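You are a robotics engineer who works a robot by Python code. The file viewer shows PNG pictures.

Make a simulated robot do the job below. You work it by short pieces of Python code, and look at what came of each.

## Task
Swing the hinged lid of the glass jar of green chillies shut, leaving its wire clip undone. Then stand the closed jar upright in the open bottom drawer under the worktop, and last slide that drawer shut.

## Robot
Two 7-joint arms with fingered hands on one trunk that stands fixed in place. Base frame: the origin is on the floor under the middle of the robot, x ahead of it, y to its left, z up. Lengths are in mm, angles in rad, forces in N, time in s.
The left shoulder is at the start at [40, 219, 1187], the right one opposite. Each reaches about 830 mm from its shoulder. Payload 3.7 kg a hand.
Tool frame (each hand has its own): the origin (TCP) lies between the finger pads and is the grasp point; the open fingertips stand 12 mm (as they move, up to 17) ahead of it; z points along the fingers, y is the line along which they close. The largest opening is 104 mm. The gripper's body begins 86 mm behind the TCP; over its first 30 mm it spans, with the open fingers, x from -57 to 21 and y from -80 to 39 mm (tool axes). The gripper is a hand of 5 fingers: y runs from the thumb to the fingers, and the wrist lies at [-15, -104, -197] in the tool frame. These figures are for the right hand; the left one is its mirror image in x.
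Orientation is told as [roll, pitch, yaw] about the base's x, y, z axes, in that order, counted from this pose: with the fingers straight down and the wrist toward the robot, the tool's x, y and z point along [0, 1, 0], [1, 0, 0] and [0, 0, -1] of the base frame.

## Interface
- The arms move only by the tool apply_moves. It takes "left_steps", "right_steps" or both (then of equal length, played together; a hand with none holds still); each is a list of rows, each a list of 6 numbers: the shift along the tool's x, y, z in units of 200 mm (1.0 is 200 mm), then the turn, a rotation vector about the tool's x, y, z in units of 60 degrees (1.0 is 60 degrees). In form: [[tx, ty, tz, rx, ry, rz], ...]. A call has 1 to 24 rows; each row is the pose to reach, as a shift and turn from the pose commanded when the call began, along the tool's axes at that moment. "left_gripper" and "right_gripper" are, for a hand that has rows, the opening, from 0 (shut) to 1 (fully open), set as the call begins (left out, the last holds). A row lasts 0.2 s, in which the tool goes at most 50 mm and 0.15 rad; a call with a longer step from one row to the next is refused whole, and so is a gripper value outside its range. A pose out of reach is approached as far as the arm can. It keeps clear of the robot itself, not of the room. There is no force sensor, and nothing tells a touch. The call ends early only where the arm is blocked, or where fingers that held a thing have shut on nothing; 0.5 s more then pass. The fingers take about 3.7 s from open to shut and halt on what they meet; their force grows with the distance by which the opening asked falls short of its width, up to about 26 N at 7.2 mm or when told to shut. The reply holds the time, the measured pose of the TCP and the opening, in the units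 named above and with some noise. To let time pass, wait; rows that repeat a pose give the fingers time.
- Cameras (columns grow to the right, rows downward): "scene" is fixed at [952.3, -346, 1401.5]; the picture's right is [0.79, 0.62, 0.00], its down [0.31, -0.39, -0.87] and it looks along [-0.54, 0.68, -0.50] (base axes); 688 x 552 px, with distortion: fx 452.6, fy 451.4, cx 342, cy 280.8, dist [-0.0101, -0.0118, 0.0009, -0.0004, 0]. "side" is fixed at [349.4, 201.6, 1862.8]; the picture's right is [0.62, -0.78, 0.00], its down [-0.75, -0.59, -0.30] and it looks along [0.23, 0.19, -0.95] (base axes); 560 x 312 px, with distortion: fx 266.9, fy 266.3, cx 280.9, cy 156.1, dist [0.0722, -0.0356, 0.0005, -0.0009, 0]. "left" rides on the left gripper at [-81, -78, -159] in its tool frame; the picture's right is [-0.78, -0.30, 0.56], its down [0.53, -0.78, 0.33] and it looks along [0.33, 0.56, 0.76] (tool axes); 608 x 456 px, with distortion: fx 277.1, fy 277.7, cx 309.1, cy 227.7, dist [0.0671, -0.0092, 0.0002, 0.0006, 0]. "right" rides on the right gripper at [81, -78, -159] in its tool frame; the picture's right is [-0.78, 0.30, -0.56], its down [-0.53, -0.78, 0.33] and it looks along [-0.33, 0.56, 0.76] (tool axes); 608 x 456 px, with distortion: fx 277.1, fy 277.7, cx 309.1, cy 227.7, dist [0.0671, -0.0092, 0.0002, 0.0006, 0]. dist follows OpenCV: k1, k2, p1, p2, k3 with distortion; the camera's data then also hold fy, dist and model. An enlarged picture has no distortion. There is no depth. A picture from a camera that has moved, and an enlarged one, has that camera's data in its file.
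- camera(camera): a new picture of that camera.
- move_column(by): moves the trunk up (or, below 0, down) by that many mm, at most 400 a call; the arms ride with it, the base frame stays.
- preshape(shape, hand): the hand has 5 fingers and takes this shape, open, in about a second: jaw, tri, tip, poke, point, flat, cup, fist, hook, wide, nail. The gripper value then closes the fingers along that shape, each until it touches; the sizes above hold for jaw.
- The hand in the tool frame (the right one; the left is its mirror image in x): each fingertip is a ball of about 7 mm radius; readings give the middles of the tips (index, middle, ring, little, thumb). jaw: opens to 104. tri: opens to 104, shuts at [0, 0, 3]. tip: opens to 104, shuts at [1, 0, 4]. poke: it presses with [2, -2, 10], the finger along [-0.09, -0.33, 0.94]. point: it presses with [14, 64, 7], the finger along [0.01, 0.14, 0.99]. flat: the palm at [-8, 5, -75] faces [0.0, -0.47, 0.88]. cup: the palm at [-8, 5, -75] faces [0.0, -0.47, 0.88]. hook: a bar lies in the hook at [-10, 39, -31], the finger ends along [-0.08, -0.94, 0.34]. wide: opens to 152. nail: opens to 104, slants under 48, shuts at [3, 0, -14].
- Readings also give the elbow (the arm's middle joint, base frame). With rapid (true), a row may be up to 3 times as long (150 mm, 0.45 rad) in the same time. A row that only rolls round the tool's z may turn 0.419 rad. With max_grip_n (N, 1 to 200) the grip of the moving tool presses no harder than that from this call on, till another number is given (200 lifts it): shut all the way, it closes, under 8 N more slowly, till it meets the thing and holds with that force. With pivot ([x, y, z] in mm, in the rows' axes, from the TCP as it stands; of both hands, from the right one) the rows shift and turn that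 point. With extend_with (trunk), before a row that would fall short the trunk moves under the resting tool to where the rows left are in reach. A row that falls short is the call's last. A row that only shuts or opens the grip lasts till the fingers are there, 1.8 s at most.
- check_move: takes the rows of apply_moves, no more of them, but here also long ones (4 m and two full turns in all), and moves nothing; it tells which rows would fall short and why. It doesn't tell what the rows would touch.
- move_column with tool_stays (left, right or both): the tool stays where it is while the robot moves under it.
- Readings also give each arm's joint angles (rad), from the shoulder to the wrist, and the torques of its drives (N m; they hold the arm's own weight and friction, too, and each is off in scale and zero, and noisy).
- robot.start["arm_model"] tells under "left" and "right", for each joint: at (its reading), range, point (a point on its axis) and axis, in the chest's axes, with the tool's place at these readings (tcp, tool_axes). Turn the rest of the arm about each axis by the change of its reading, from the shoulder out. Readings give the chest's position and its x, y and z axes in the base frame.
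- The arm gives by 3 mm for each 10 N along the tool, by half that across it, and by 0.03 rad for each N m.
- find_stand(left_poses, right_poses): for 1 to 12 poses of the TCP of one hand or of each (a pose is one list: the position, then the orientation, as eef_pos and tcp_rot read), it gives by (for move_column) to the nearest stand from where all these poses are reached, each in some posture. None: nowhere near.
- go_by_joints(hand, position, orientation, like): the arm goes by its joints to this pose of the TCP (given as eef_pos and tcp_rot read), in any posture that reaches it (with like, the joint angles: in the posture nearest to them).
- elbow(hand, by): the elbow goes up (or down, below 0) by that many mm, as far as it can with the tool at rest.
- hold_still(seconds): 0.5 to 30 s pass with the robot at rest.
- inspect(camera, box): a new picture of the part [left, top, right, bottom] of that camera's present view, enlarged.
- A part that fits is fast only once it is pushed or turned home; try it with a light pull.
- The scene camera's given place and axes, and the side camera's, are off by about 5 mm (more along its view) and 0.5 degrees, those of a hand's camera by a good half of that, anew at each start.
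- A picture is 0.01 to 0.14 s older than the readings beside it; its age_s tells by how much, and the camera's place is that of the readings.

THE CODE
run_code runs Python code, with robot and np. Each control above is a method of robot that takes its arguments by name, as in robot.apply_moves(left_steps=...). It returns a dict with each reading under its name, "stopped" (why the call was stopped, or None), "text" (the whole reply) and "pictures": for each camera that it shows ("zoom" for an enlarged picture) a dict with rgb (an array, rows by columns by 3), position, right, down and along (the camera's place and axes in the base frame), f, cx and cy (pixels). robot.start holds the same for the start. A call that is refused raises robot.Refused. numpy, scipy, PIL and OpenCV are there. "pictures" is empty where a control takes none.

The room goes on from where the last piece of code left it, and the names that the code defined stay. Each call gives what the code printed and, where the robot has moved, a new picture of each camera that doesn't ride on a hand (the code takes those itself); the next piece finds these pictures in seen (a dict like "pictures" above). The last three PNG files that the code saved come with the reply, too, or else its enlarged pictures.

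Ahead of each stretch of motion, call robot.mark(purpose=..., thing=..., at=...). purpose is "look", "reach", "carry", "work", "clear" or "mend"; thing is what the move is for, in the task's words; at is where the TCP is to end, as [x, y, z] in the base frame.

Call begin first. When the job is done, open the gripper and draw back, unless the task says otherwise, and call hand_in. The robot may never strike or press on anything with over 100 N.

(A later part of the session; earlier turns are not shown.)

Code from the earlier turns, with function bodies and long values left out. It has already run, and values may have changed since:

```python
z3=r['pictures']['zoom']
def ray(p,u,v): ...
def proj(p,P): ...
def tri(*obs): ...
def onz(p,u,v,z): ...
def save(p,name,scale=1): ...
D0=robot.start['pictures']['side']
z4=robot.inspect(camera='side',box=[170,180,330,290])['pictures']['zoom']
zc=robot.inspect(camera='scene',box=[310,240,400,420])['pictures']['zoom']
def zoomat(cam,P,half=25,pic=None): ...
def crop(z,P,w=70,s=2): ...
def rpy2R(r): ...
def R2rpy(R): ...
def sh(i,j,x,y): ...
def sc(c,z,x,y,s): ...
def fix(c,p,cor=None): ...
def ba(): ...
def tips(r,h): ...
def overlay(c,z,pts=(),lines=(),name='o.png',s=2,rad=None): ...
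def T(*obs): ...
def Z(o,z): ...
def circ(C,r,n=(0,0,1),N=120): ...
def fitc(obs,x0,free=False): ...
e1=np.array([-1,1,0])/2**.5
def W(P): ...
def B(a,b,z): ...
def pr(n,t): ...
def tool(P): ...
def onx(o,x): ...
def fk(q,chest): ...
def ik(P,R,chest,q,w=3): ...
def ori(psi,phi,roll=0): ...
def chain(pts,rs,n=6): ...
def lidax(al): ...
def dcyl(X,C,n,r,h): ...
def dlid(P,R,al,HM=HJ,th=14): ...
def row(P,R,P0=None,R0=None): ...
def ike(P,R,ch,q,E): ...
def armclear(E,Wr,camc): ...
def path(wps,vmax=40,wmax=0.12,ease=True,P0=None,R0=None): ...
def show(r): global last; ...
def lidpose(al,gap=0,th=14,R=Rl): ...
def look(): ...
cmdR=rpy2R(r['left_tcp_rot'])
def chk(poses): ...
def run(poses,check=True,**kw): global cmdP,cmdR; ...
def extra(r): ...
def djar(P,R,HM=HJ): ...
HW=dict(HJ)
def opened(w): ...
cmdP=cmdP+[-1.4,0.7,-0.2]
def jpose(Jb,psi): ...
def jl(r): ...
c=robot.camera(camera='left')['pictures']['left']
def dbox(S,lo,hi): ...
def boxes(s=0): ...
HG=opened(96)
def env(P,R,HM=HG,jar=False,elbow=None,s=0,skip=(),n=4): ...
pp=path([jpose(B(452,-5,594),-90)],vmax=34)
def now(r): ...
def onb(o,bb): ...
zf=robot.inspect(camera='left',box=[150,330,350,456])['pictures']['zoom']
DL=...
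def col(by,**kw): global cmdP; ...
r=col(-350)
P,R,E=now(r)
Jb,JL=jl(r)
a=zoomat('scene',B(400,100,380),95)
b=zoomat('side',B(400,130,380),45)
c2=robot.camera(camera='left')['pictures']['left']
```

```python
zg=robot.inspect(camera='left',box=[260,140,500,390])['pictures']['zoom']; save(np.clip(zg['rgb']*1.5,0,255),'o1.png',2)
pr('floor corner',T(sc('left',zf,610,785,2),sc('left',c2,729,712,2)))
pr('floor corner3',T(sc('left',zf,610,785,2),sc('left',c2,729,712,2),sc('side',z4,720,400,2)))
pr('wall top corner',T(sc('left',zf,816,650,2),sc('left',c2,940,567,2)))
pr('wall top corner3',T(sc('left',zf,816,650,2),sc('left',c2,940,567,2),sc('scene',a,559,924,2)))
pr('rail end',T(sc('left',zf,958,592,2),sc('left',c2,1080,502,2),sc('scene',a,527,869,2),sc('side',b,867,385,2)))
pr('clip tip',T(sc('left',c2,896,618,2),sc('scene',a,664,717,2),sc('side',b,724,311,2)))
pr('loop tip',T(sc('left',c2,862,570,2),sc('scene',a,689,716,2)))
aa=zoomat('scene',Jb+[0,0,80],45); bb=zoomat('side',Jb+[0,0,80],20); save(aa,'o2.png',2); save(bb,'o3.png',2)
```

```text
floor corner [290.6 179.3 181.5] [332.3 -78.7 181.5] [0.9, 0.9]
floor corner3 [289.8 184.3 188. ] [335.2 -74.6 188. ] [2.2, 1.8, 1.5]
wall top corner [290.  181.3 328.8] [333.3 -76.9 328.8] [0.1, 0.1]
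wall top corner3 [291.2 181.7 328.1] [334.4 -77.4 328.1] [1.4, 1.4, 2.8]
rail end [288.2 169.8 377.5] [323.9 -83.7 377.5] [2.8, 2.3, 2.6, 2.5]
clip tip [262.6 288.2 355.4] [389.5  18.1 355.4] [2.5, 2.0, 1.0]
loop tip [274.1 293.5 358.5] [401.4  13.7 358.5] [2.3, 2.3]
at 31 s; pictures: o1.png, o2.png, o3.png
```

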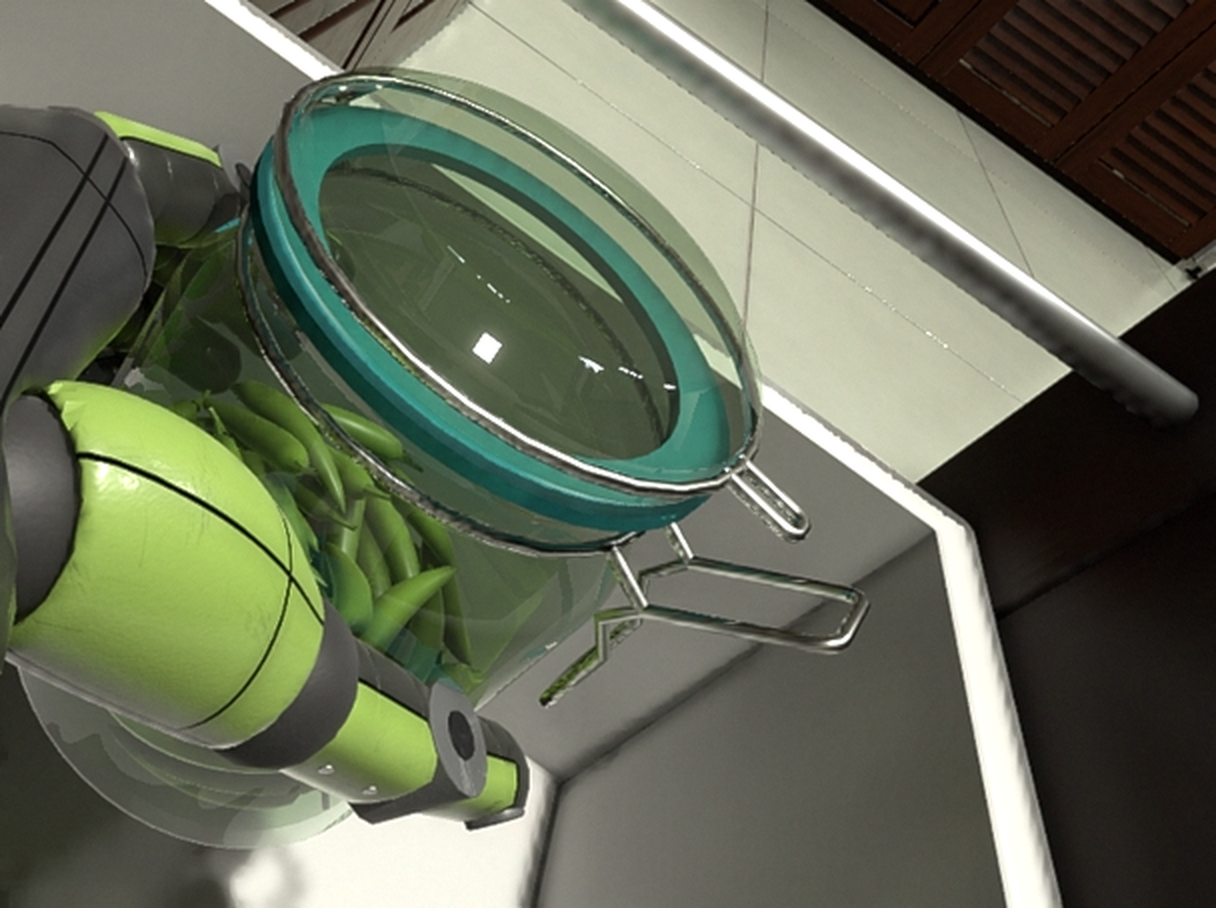

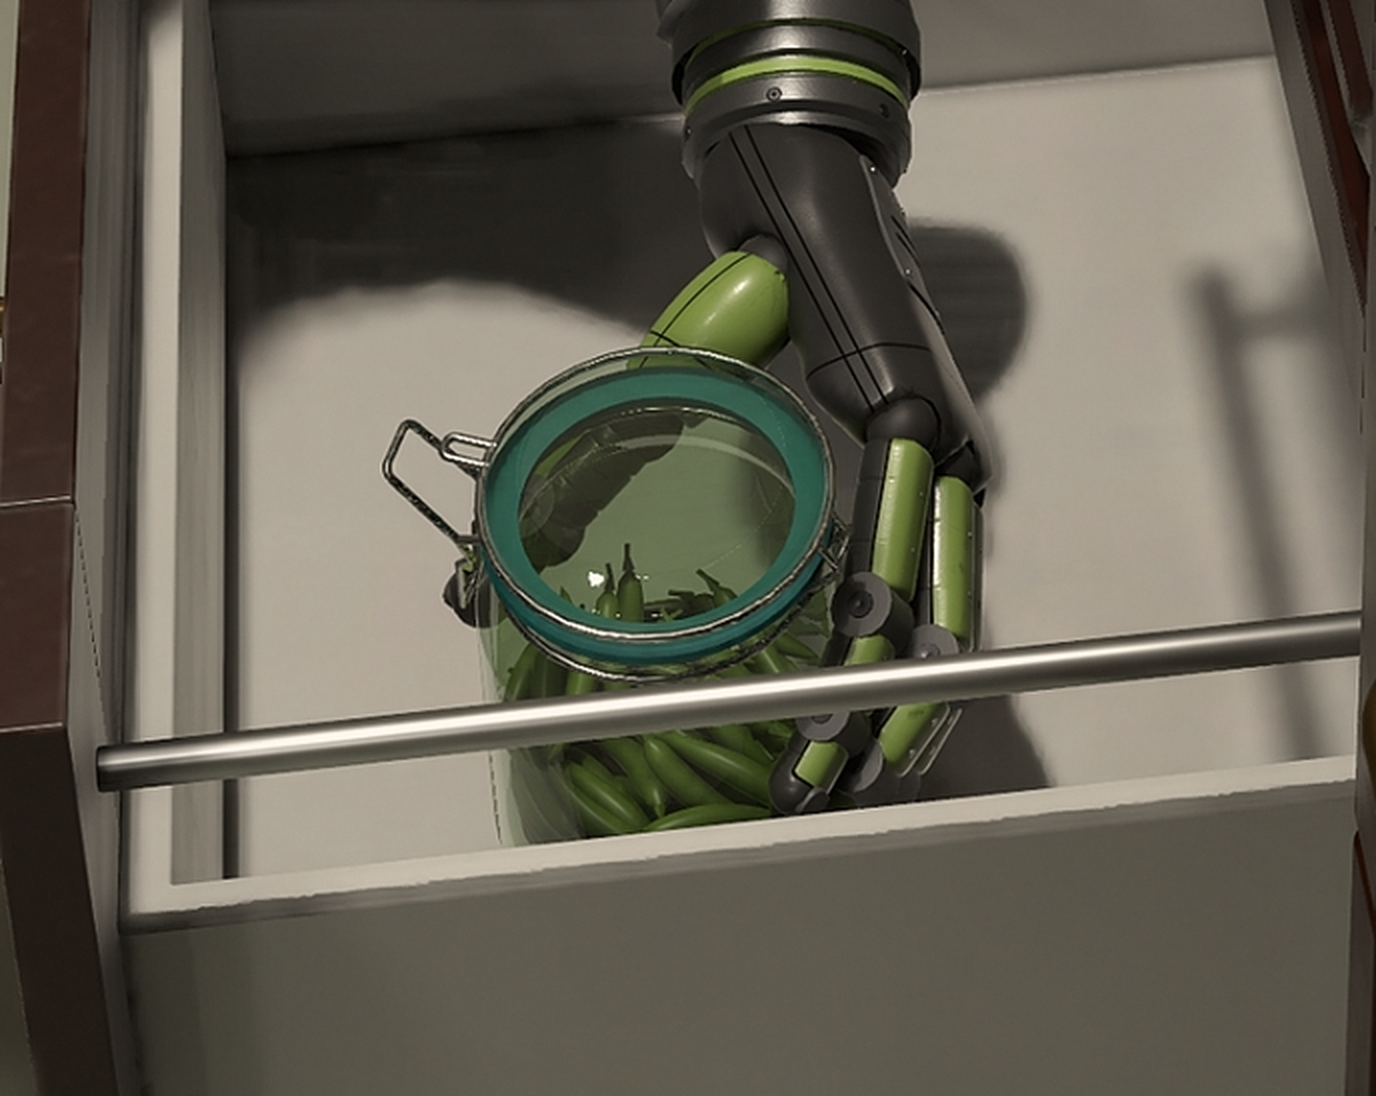

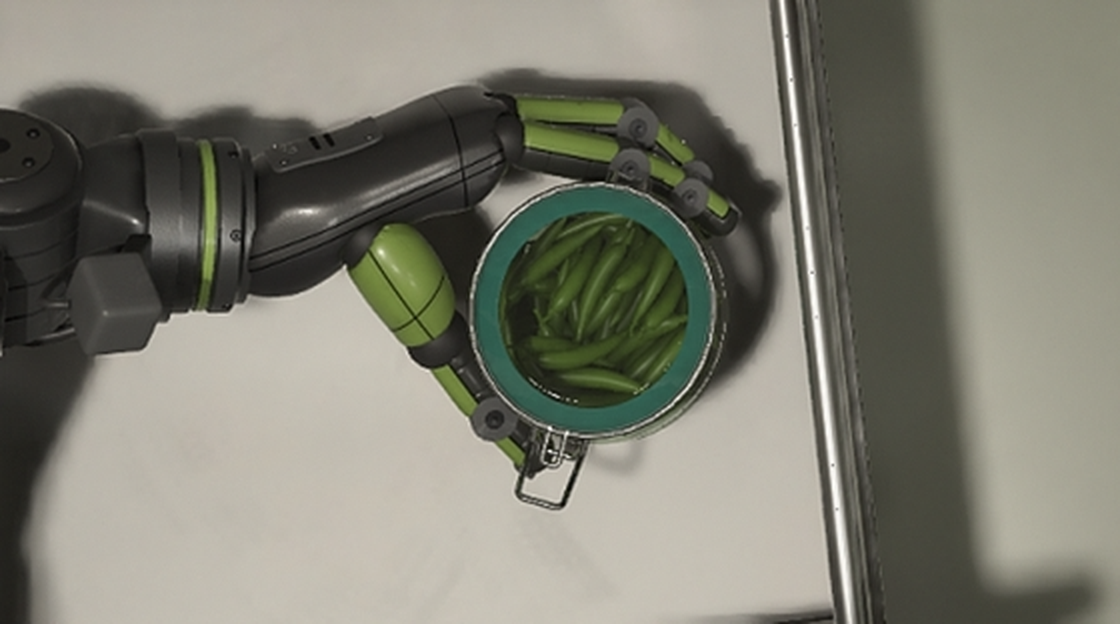

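```python
r=col(-57)
P,R,E=now(r); Jb,JL=jl(r); print(W(Jb),r['left_fingertips'],env(P,R,jar=True,elbow=E))
a=zoomat('scene',B(400,100,350),85); save(a,'o1.png',2)
zg2=robot.inspect(camera='left',box=[170,250,370,420])['pictures']['zoom']; save(np.clip(zg2['rgb']*1.5,0,255),'o2.png',2)
bb=zoomat('side',Jb+[0,0,80],20); save(bb,'o3.png',2)
```

```text
t 32.7 stopped None pos [317.7, 308.5, 241.0] err [-0.6  0.3  0.6] roterr [ 0.    -0.001 -0.003] w 90.8
 q [-0.037, 0.707, -0.475, 0.78, 2.731, -1.133, -1.145] tau [4.1, 6.57, 4.53, 2.42, 0.8, -1.16, -0.03] elbow [333.5 262.2 531.7] chest [-0.5, 1.1, 779.4] [-17.0, 455.0]
[451.8  -4.4 187.6] [[-4.7, 54.4, 2.7], [11.2, 49.0, 6.0], [28.4, 49.2, 1.5], [43.3, 50.0, -15.3], [0.4, -49.8, 3.8]] [('floor', 6), ('right', 16), ('left', 18), ('front', 23)]
at 33 s; pictures: scene, side, o1.png, o2.png, o3.png
```

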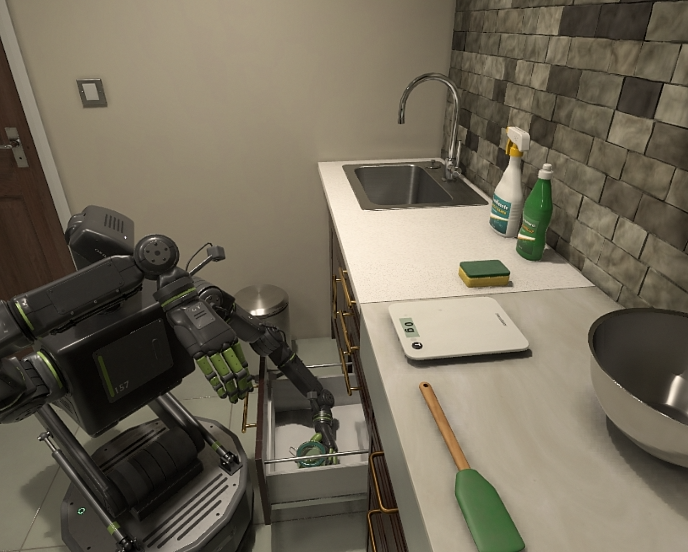

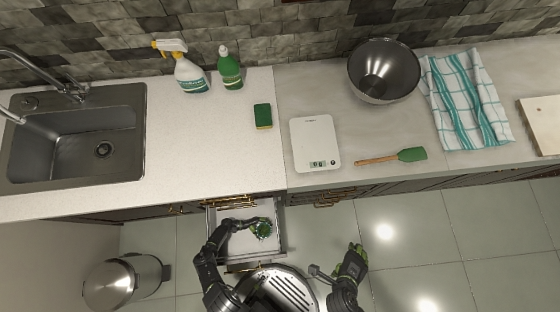

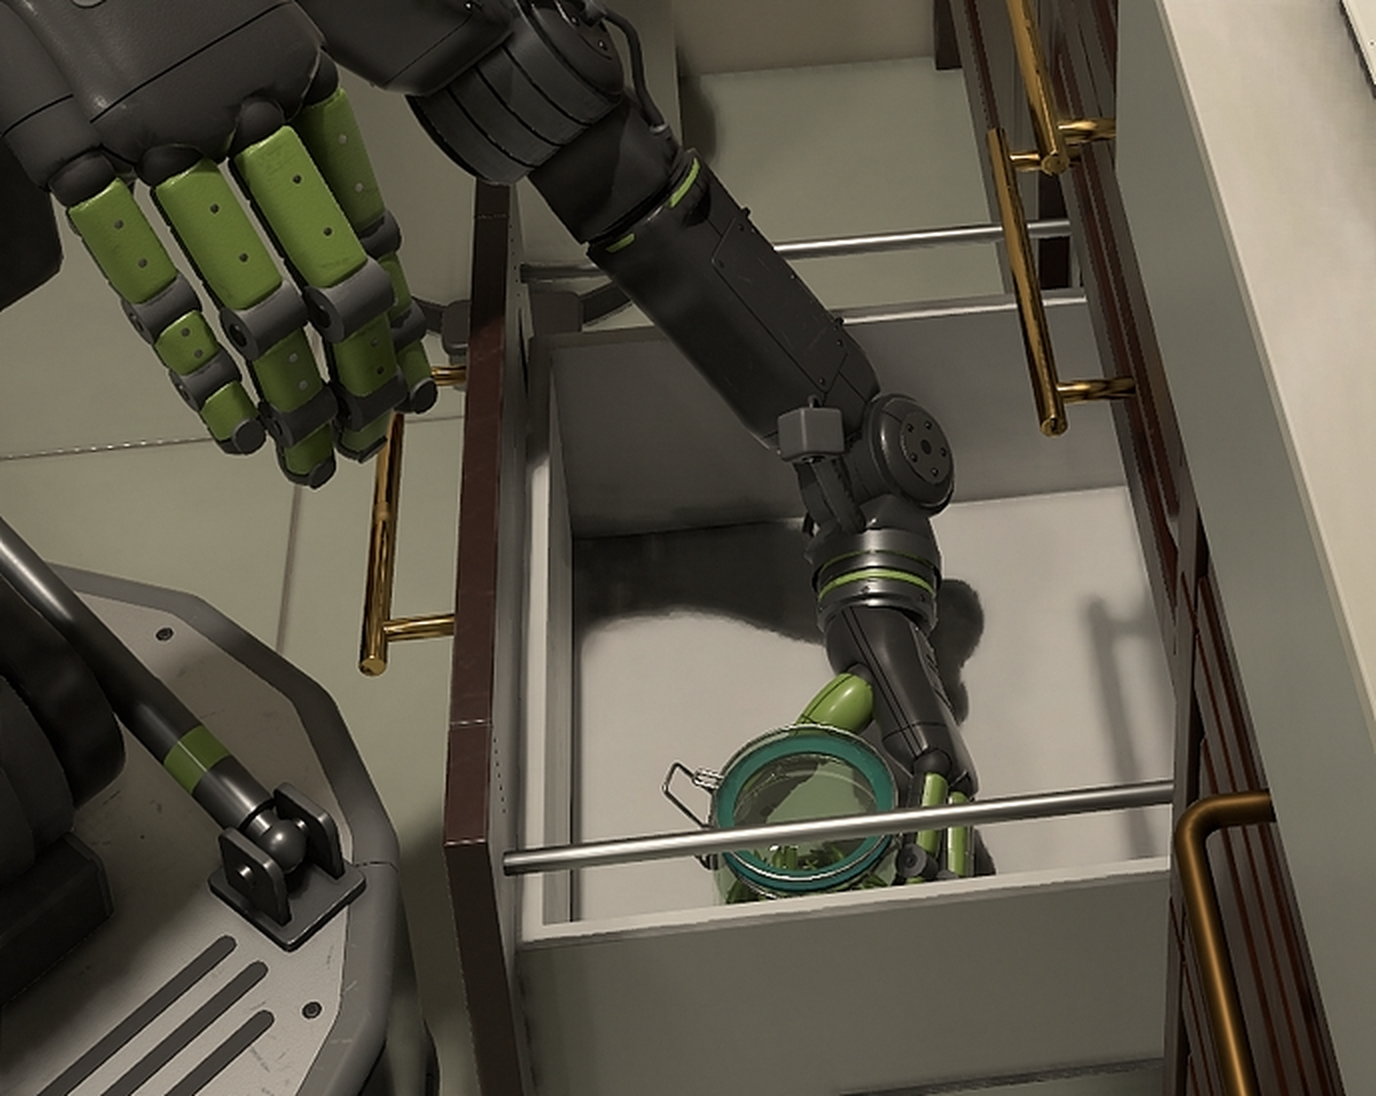

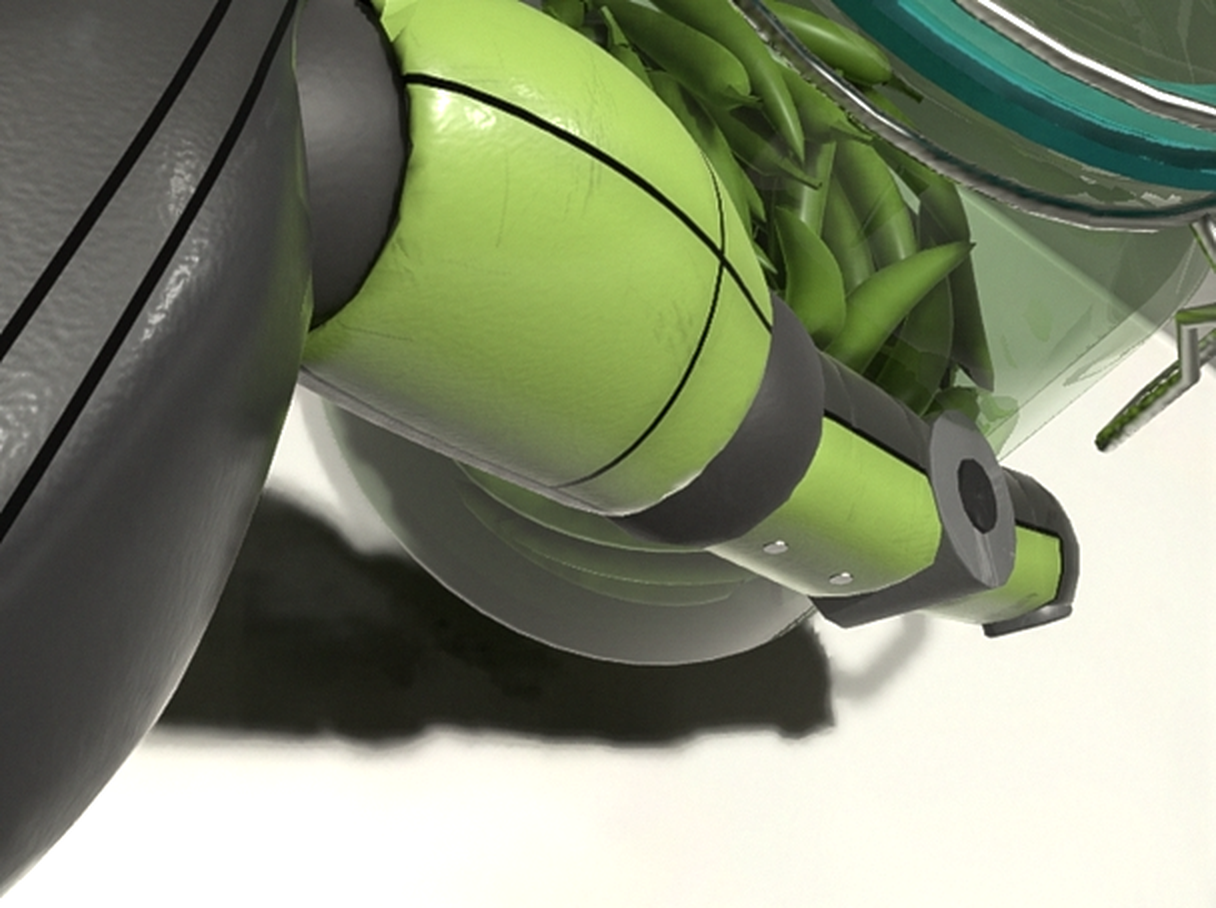

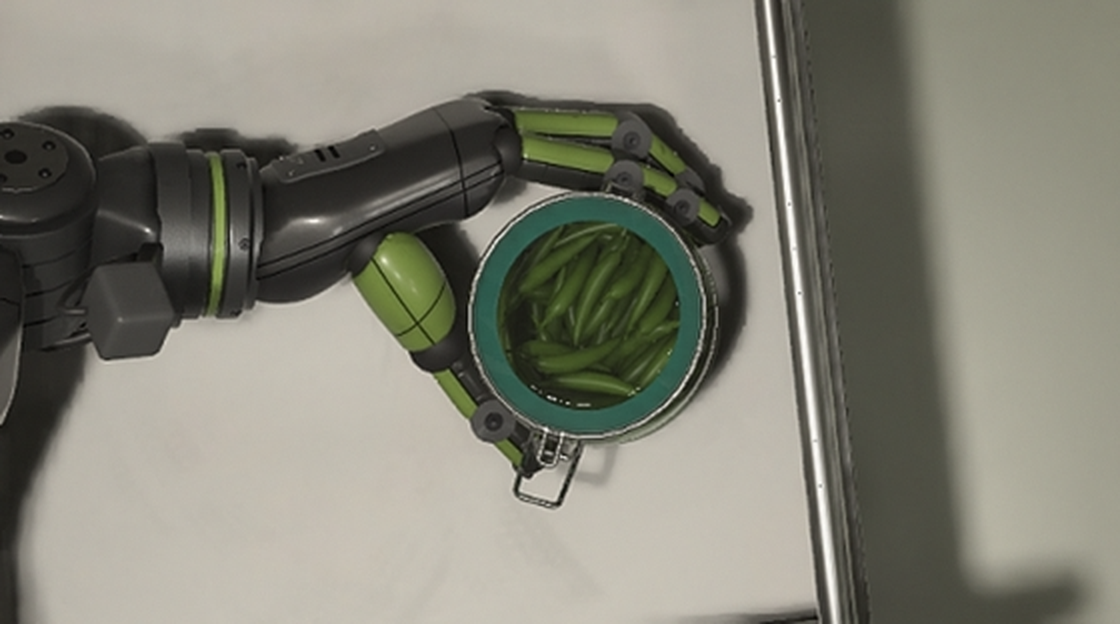

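```python
r=run([(cmdP+[0,0,-3],cmdR)])
P,R,E=now(r); Jb,JL=jl(r); print(W(Jb),r['left_fingertips'],env(P,R,jar=True,elbow=E))
zg3=robot.inspect(camera='left',box=[170,250,370,420])['pictures']['zoom']; save(np.clip(np.hstack([zg2['rgb'],zg3['rgb']])*1.4,0,255),'o2.png',1)
```

```text
t 33.2 stopped None pos [318.2, 310.6, 240.5] err [-0.1  2.4  3.1] roterr [-0.001 -0.008 -0.002] w 90.8
 q [-0.028, 0.698, -0.475, 0.759, 2.73, -1.145, -1.152] tau [2.54, 6.66, 4.0, 1.57, 0.36, -0.25, -0.07] elbow [327.4 260.5 530.5] chest [-1.0, 0.8, 779.4] [-17.0, 455.0]
  !! left joints allow a turn about the tool's z of: [0.175, -2.793]
[453.9  -3.5 187.2] [[-4.7, 54.4, 2.7], [11.2, 49.0, 6.0], [28.4, 49.2, 1.5], [43.3, 50.0, -15.3], [-0.1, -49.2, 3.9]] [('floor', 5), ('left', 17), ('right', 17), ('front', 19)]
at 33 s; pictures: scene, side, o2.png
```

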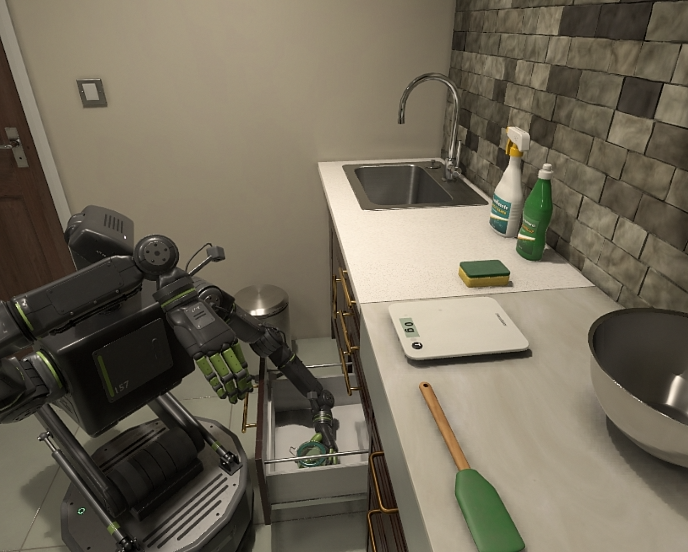

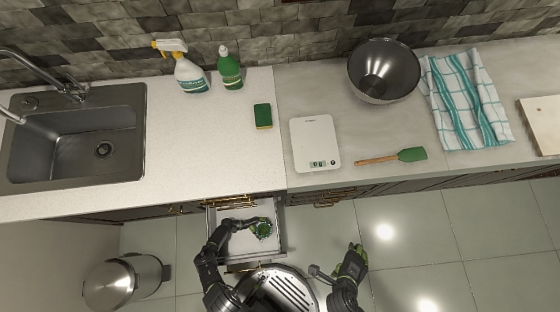

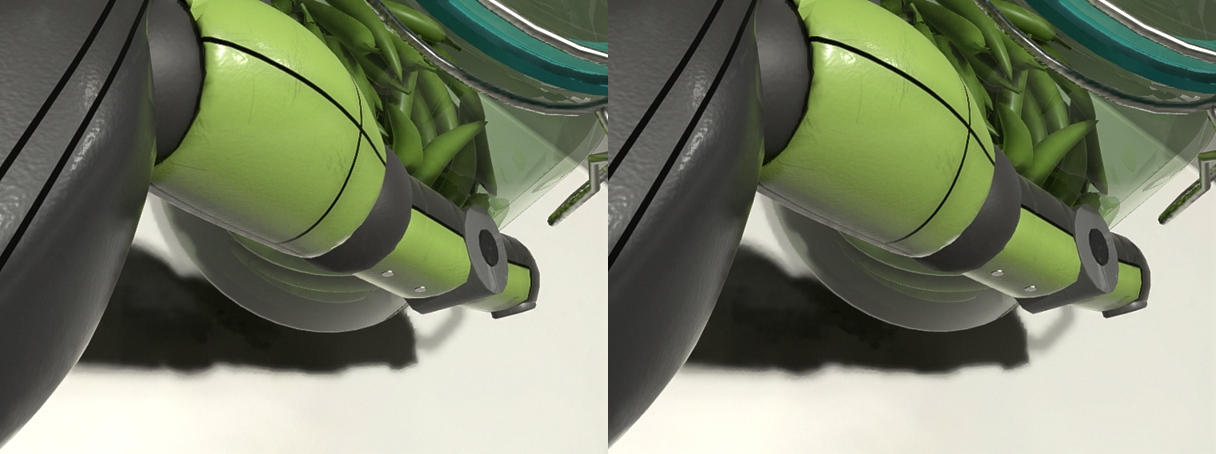

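```python
Pe=cmdP+[-1,6,5]
robot.mark(purpose='clear',thing='closed jar of green chillies',at=[float(x) for x in Pe+[0,0,260]])
r=run([(cmdP,cmdR),(cmdP+[-.5,3,2.5],cmdR),(Pe,cmdR)],left_gripper=1)
HW['wrist']=HG['wrist']
P,R,E=now(r); print(r['left_fingertips'])
for d in(0,50,100,150,200,260): dz=np.array([0,0,d]); print(d,env(P+dz,R,HM=HW,elbow=E+dz))
bb=zoomat('side',Jb+[0,0,80],20); save(bb,'o1.png',2)
aa=zoomat('scene',Jb+[0,0,120],45); save(aa,'o2.png',2)
c3=robot.camera(camera='left')['pictures']['left']; save(np.clip(c3['rgb']*1.3,0,255),'o3.png',2)
```

```text
t 35.8 stopped None pos [316.8, 313.0, 240.9] err [-0.5 -1.2 -1.5] roterr [ 0.     0.    -0.001] w 151.2
 q [-0.042, 0.689, -0.407, 0.759, 2.662, -1.161, -1.121] tau [3.02, 6.71, 3.79, 1.99, 0.48, -0.8, -0.09] elbow [328.9 257.7 527.8] chest [-0.7, 0.9, 779.5] [-17.0, 455.0]
  !! left joints allow a turn about the tool's z of: [0.175, -2.793]
[[-6.4, 83.4, -14.3], [10.8, 83.5, -13.2], [29.0, 82.8, -17.8], [45.7, 77.3, -37.4], [0.0, -83.9, -14.8]]
0 [('right', 14), ('left', 17), ('front', 19), ('floor', 28)]
50 [('right', 14), ('left', 29), ('inner', 49), ('front', 50)]
100 [('right', 14), ('left', 33), ('inner', 54), ('cab', 63)]
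150 [('right', 20), ('h508', 32), ('cab', 57), ('left', 57)]
200 [('h508', 12), ('right', 47), ('cab', 57), ('front', 65)]
260 [('h508', 14), ('cab', 57), ('h652', 58), ('front', 92)]
at 36 s; pictures: scene, side, o1.png, o2.png, o3.png
```

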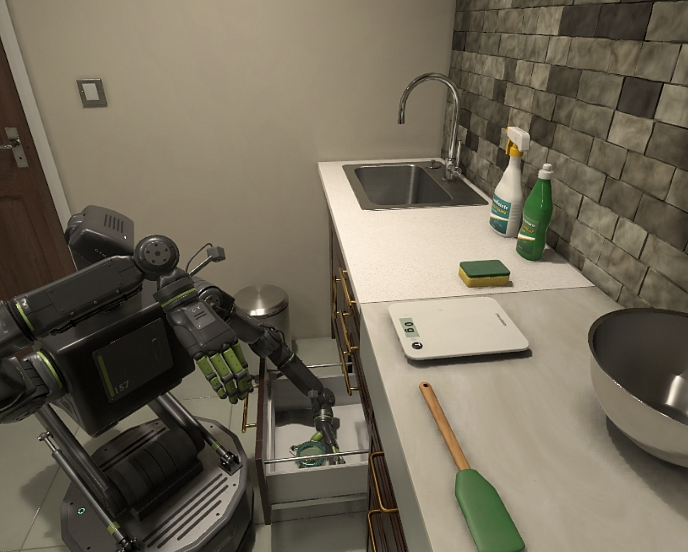

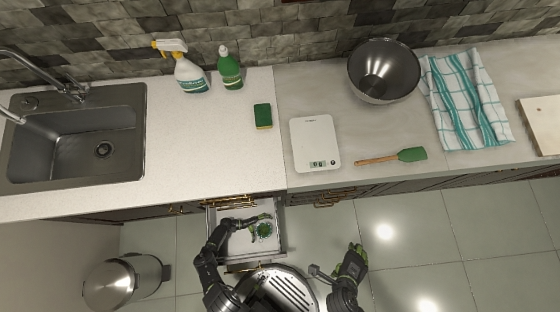

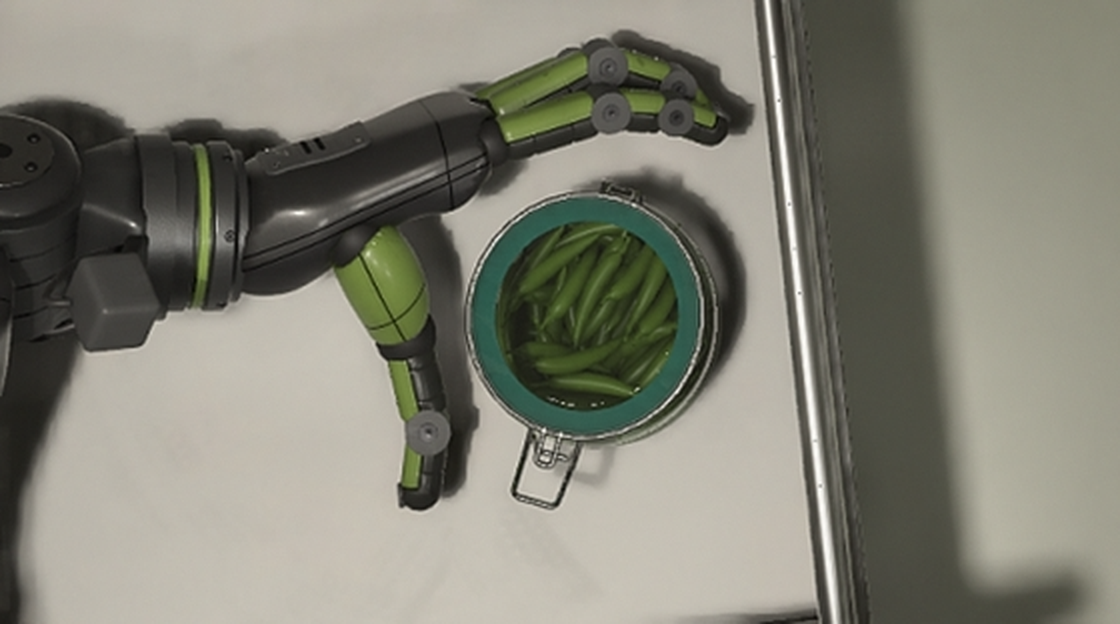

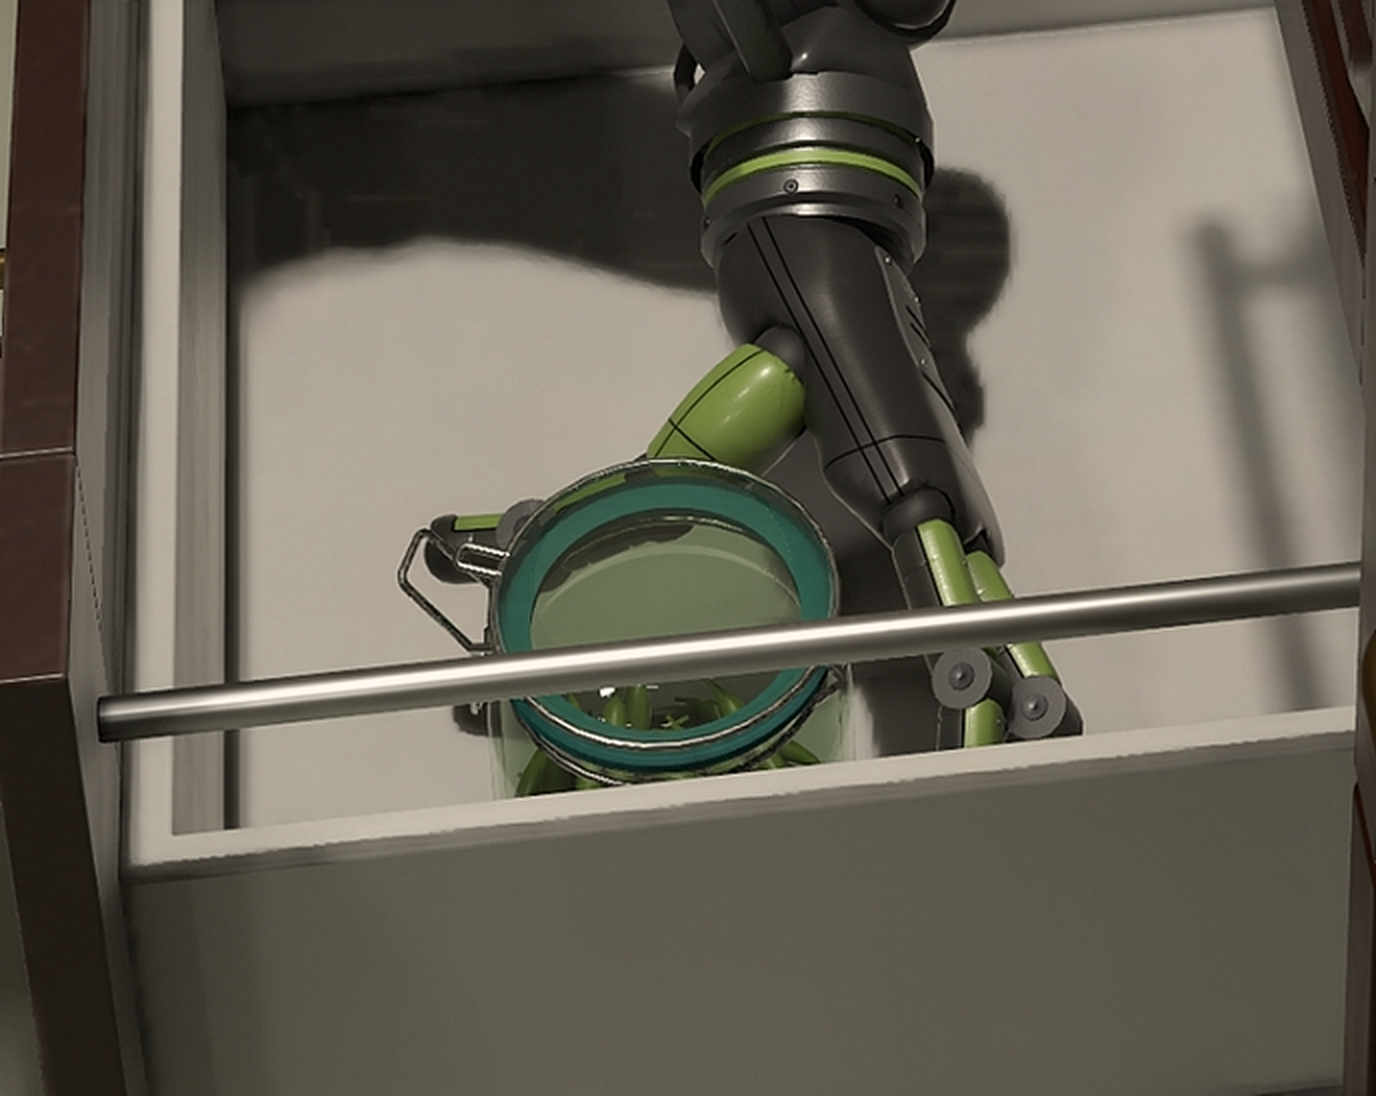

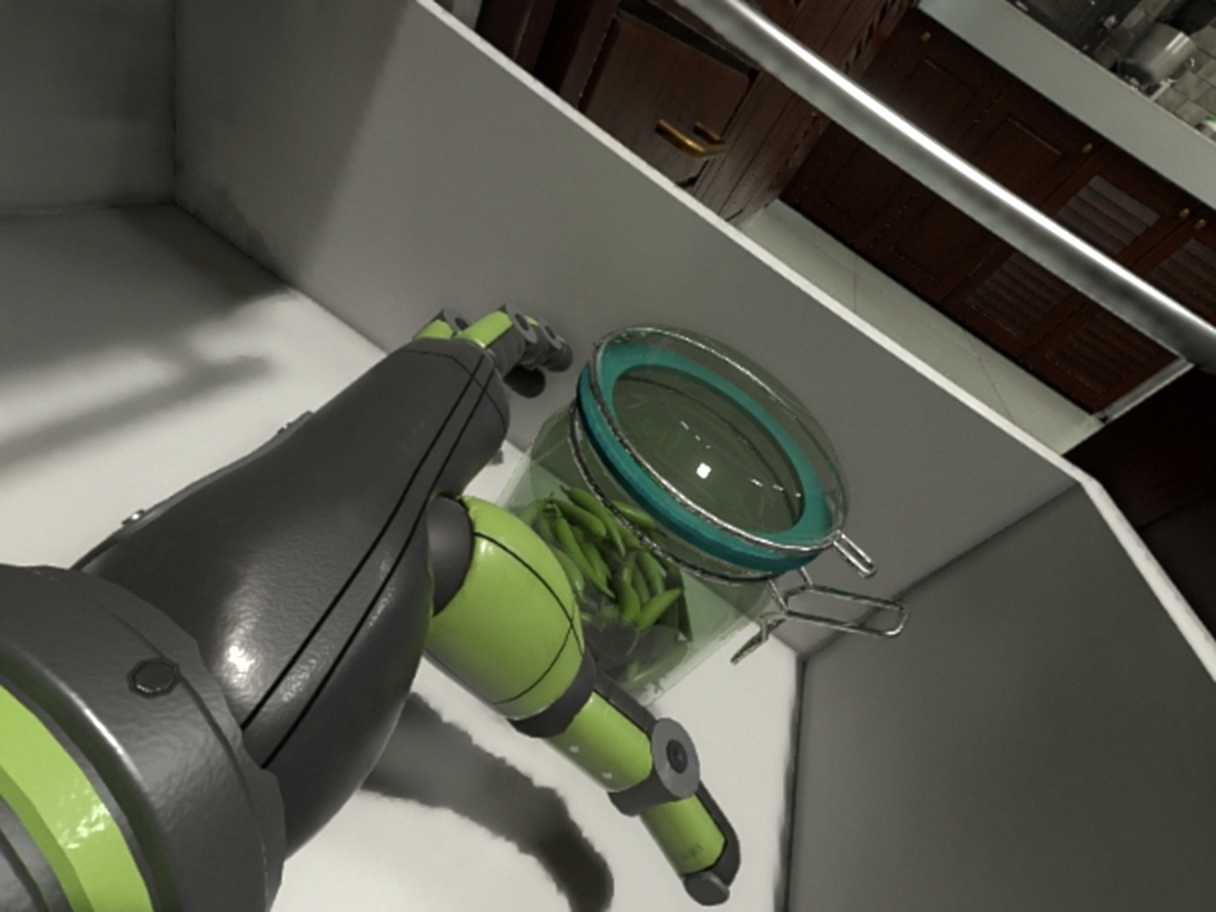

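```python
pr('strut pivot',T(('scene',z3,125,355),sc('side',z4,635,550,2)))
pr('strut green',T(('scene',z3,92,308),sc('side',z4,604,596,2)))
pr('bin top',T(sc('scene',zc,105,322,2),('side',D0,108,286)))
JD=T(sc('scene',aa,665,620,2),sc('side',bb,586,316,2)); pr('jar lid ring',JD)
HP=opened(46); HP['wrist']=HG['wrist']
HP['middle']=chain([(7,37,-82),(10,51,-37),(11,42,-10),(11.3,30,4)],[10,9.5,8.5,7]); HP['ring']=chain([(27,35,-84),(28,48,-41),(28,41,-14),(28,30,0)],[10,9,8,7])
HP['index']=chain([(-12,30,-80),(-9,34,-34),(-7,33,-11),(-6,30,4)],[10,9,8,7]); HP['little']=chain([(46,28,-90),(45,32,-52),(44,32,-30),(43,31,-14)],[10,8,7,7]); HP['thumb']=chain([(-6,-38,-98),(-5,-36,-75),(-4,-35,-52),(-1,-34,-19),(0,-30,3)],[13,16,11.5,10,7.5])
AP=np.vstack(list(HP.values()))
qn=np.array(r['left_joint angles']); chest=np.array(r['chest position'])
for psi,phi in[(-55,45),(-65,45),(-65,55)]:
  R=ori(psi,phi)
  for up in(200,260):
    for a_ in(182,340,498):
        P=B(a_,120,381); q,e=ik(P,R,chest+[0,0,up],[-.4,.4,.4,1.2,1.7,-.9,-.3]); js=fk(q,chest+[0,0,up])[2]; X=P+AP[:,:3]@R.T
        print(psi,phi,up,a_,q.round(2),round(e,1),js[3].round(),js[5].round(),'ymin',(X[:,1]-AP[:,3]).min().round(),env(P,R,HM=HP,elbow=js[3],s=max(0,a_-197),n=3),armclear(js[3],js[5],P+R@[-88,-84,-167])['cam'])
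R=ori(-62,48)
print(robot.find_stand(left_poses=[[float(x) for x in list(B(a_,120,z))+list(R2rpy(R))] for a_,z in((300,490),(182,450),(182,381),(340,381),(500,381))])['text'])
```

```text
strut pivot [136.4 166.  256.3] [213.8  20.9 256.3] [1.1, 1.1]
strut green [ 94.4 162.8 311.9] [181.9  48.4 311.9] [1.5, 1.5]
bin top [-335.9  736.2  403.5] [283.1 758.1 403.5] [1.6, 1.6]
jar lid ring [323.  316.6 291.7] [452.3  -4.5 291.7] [0.2, 0.2]
-55 45 200 182 [-0.81 -0.33  0.72  1.34  1.93 -0.97 -1.37] 0.1 [-172.  129.  760.] [-128.  277.  510.] ymin 185.0 [('handle', 14), ('front', 59), ('inner', 100)] 87
-55 45 200 340 [-0.64 -0.04  0.66  1.34  1.83 -0.82 -1.01] 0.1 [-138.  219.  716.] [-16. 388. 510.] ymin 297.0 [('handle', -1), ('front', 44), ('inner', 87)] 100
-55 45 200 498 [-0.34  0.29  0.62  1.02  1.8  -0.81 -0.85] 0.1 [-47. 319. 692.] [ 96. 500. 510.] ymin 409.0 [('handle', -1), ('front', 44), ('cab', 48)] 103
-55 45 260 182 [-0.63 -0.23  0.79  0.97  1.98 -1.04 -1.57] 0.1 [-133.  160.  779.] [-128.  277.  510.] ymin 185.0 [('handle', 14), ('front', 59), ('inner', 100)] 82
-55 45 260 340 [-0.46  0.01  0.72  0.96  1.91 -0.9  -1.27] 0.1 [-89. 235. 750.] [-16. 388. 510.] ymin 297.0 [('handle', -1), ('front', 44), ('inner', 87)] 92
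-55 45 260 498 [-0.09  0.35  0.67  0.46  1.91 -0.93 -1.26] 0.3 [ 28. 340. 747.] [ 96. 500. 510.] ymin 409.0 [('handle', -1), ('front', 44), ('cab', 48)] 91
-65 45 200 182 [-0.82 -0.22  0.64  1.35  1.88 -1.   -1.35] 0.1 [-180.  161.  757.] [-114.  305.  510.] ymin 191.0 [('handle', 8), ('front', 53), ('inner', 96)] 85
-65 45 200 340 [-0.62  0.07  0.61  1.28  1.82 -0.91 -1.03] 0.1 [-133.  252.  715.] [ -2. 417. 510.] ymin 303.0 [('handle', -7), ('front', 38), ('inner', 85)] 95
-65 45 200 498 [-0.28  0.38  0.57  0.89  1.82 -0.96 -0.95] 0.1 [-25. 347. 697.] [109. 529. 510.] ymin 415.0 [('handle', -7), ('front', 38), ('cab', 39)] 95
-65 45 260 182 [-0.64 -0.14  0.69  0.97  1.93 -1.06 -1.56] 0.1 [-137.  186.  777.] [-114.  305.  510.] ymin 191.0 [('handle', 8), ('front', 53), ('inner', 96)] 81
-65 45 260 340 [-0.44  0.11  0.65  0.89  1.88 -0.98 -1.29] 0.1 [-80. 266. 749.] [ -2. 417. 510.] ymin 303.0 [('handle', -7), ('front', 38), ('inner', 85)] 87
-65 45 260 498 [ 0.06  0.48  0.59  0.15  1.88 -1.07 -1.42] 6.3 [ 72. 376. 767.] [109. 524. 516.] ymin 415.0 [('handle', -7), ('front', 38), ('cab', 39)] 78
-65 55 200 182 [-0.89 -0.29  0.59  1.5   1.79 -0.81 -1.36] 0.1 [-190.  138.  774.] [-104.  283.  534.] ymin 174.0 [('handle', 9), ('front', 54), ('inner', 100)] 97
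-65 55 200 340 [-0.7   0.05  0.53  1.46  1.68 -0.7  -0.95] 0.1 [-153.  245.  728.] [  8. 395. 534.] ymin 285.0 [('handle', -6), ('front', 39), ('inner', 87)] 105
-65 55 200 498 [-0.38  0.36  0.5   1.12  1.67 -0.75 -0.8 ] 0.0 [-55. 340. 702.] [120. 506. 534.] ymin 397.0 [('handle', -6), ('front', 39), ('h508', 39)] 105
-65 55 260 182 [-0.71 -0.24  0.67  1.18  1.85 -0.87 -1.56] 0.1 [-152.  155.  794.] [-104.  283.  534.] ymin 174.0 [('handle', 9), ('front', 54), ('inner', 100)] 93
-65 55 260 340 [-0.53  0.05  0.59  1.13  1.77 -0.77 -1.22] 0.1 [-107.  245.  759.] [  8. 395. 534.] ymin 285.0 [('handle', -6), ('front', 39), ('inner', 87)] 100
-65 55 260 498 [-0.16  0.36  0.54  0.68  1.77 -0.82 -1.17] 0.2 [  8. 340. 749.] [120. 506. 534.] ymin 397.0 [('handle', -6), ('front', 39), ('h508', 39)] 98
by: 0.0
at 36 s; pictures: scene, side
```

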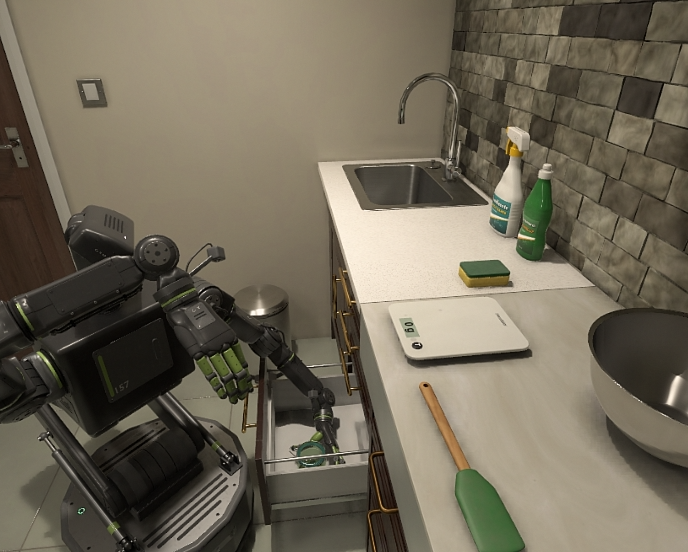

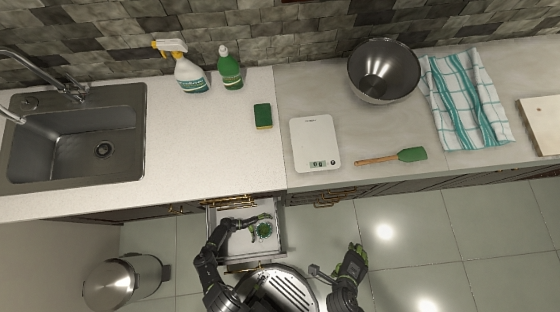

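```python
robot.mark(purpose='clear',thing='closed jar of green chillies',at=[float(x) for x in cmdP+[0,0,200]])
r=col(200)
P,R,E=now(r); print(env(P,R,HM=HW,elbow=E))
bb2=zoomat('side',Jb+[0,0,80],20); save(np.hstack([bb['rgb'],bb2['rgb']]),'o1.png',1)
a=robot.inspect(camera='scene',box=[120,300,400,520])['pictures']['zoom']; save(a,'o2.png',2)
Rp=ori(-57,45); Ps=B(181,132,385)
pp=path([(B(425,20,488),ori(-85,26,2)),(B(310,95,498),ori(-70,37,1)),(B(200,132,468),Rp),(B(181,132,425),Rp),(Ps,Rp)],vmax=30)
print(len(pp),chk(pp+[(B(340,132,385),Rp),(B(502,132,385),Rp)]))
for i,(P,R) in enumerate(pp):
    w=max(46,152-27*0.2*(i+1)); HM=opened(w); HM['wrist']=HG['wrist']; X=P+np.vstack(list(HM.values()))[:,:3]@R.T
    print(W(P),round(w),env(P,R,HM=HM,n=2),'ymin',(X[:,1]-AP[:,3]).min().round())
```

```text
t 38.8 stopped None pos [317.0, 315.3, 440.8] err [-0.3  1.1 -1.6] roterr [ 0.     0.    -0.001] w 151.2
 q [-0.049, 0.679, -0.375, 0.759, 2.63, -1.166, -1.11] tau [2.46, 7.01, 4.52, 2.4, 0.58, -0.68, -0.05] elbow [324.1 260.4 728.6] chest [0.4, 1.6, 978.9] [-217.0, 255.0]
[('h508', 10), ('right', 48), ('cab', 55), ('front', 66)]
16 every row is in reach
[443.5   1.1 452.7] 147 [('h508', 17), ('right', 59)] ymin 316.0
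[436.5   8.4 472.7] 141 [('h508', 29), ('front', 66)] ymin 312.0
[421.3  23.5 489. ] 136 [('h508', 42), ('front', 64)] ymin 306.0
[399.5  40.8 493. ] 130 [('front', 56), ('h508', 65)] ymin 297.0
[376.3  56.5 495.4] 125 [('front', 54), ('h508', 90)] ymin 287.0
[352.4  71.2 496.9] 120 [('front', 56), ('handle', 84)] ymin 277.0
[328.   85.2 497.8] 114 [('front', 64), ('handle', 81)] ymin 266.0
[303.3  98.4 497.8] 109 [('front', 55), ('handle', 81)] ymin 254.0
[277.7 109.6 495.1] 103 [('front', 36), ('handle', 85)] ymin 240.0
[251.7 119.  489.8] 98 [('front', 26), ('handle', 64)] ymin 226.0
[225.9 126.7 481.8] 93 [('front', 26), ('handle', 45)] ymin 211.0
[201.5 131.8 469.2] 87 [('handle', 30), ('front', 40)] ymin 196.0
[185.9 132.2 446.1] 82 [('handle', 17), ('front', 50)] ymin 186.0
[181.  132.  418.7] 76 [('handle', 12), ('front', 52)] ymin 183.0
[181.  132.  396.2] 71 [('handle', 8), ('front', 53)] ymin 183.0
[181. 132. 385.] 66 [('handle', 10), ('front', 55)] ymin 184.0
at 39 s; pictures: scene, side, o1.png, o2.png
```

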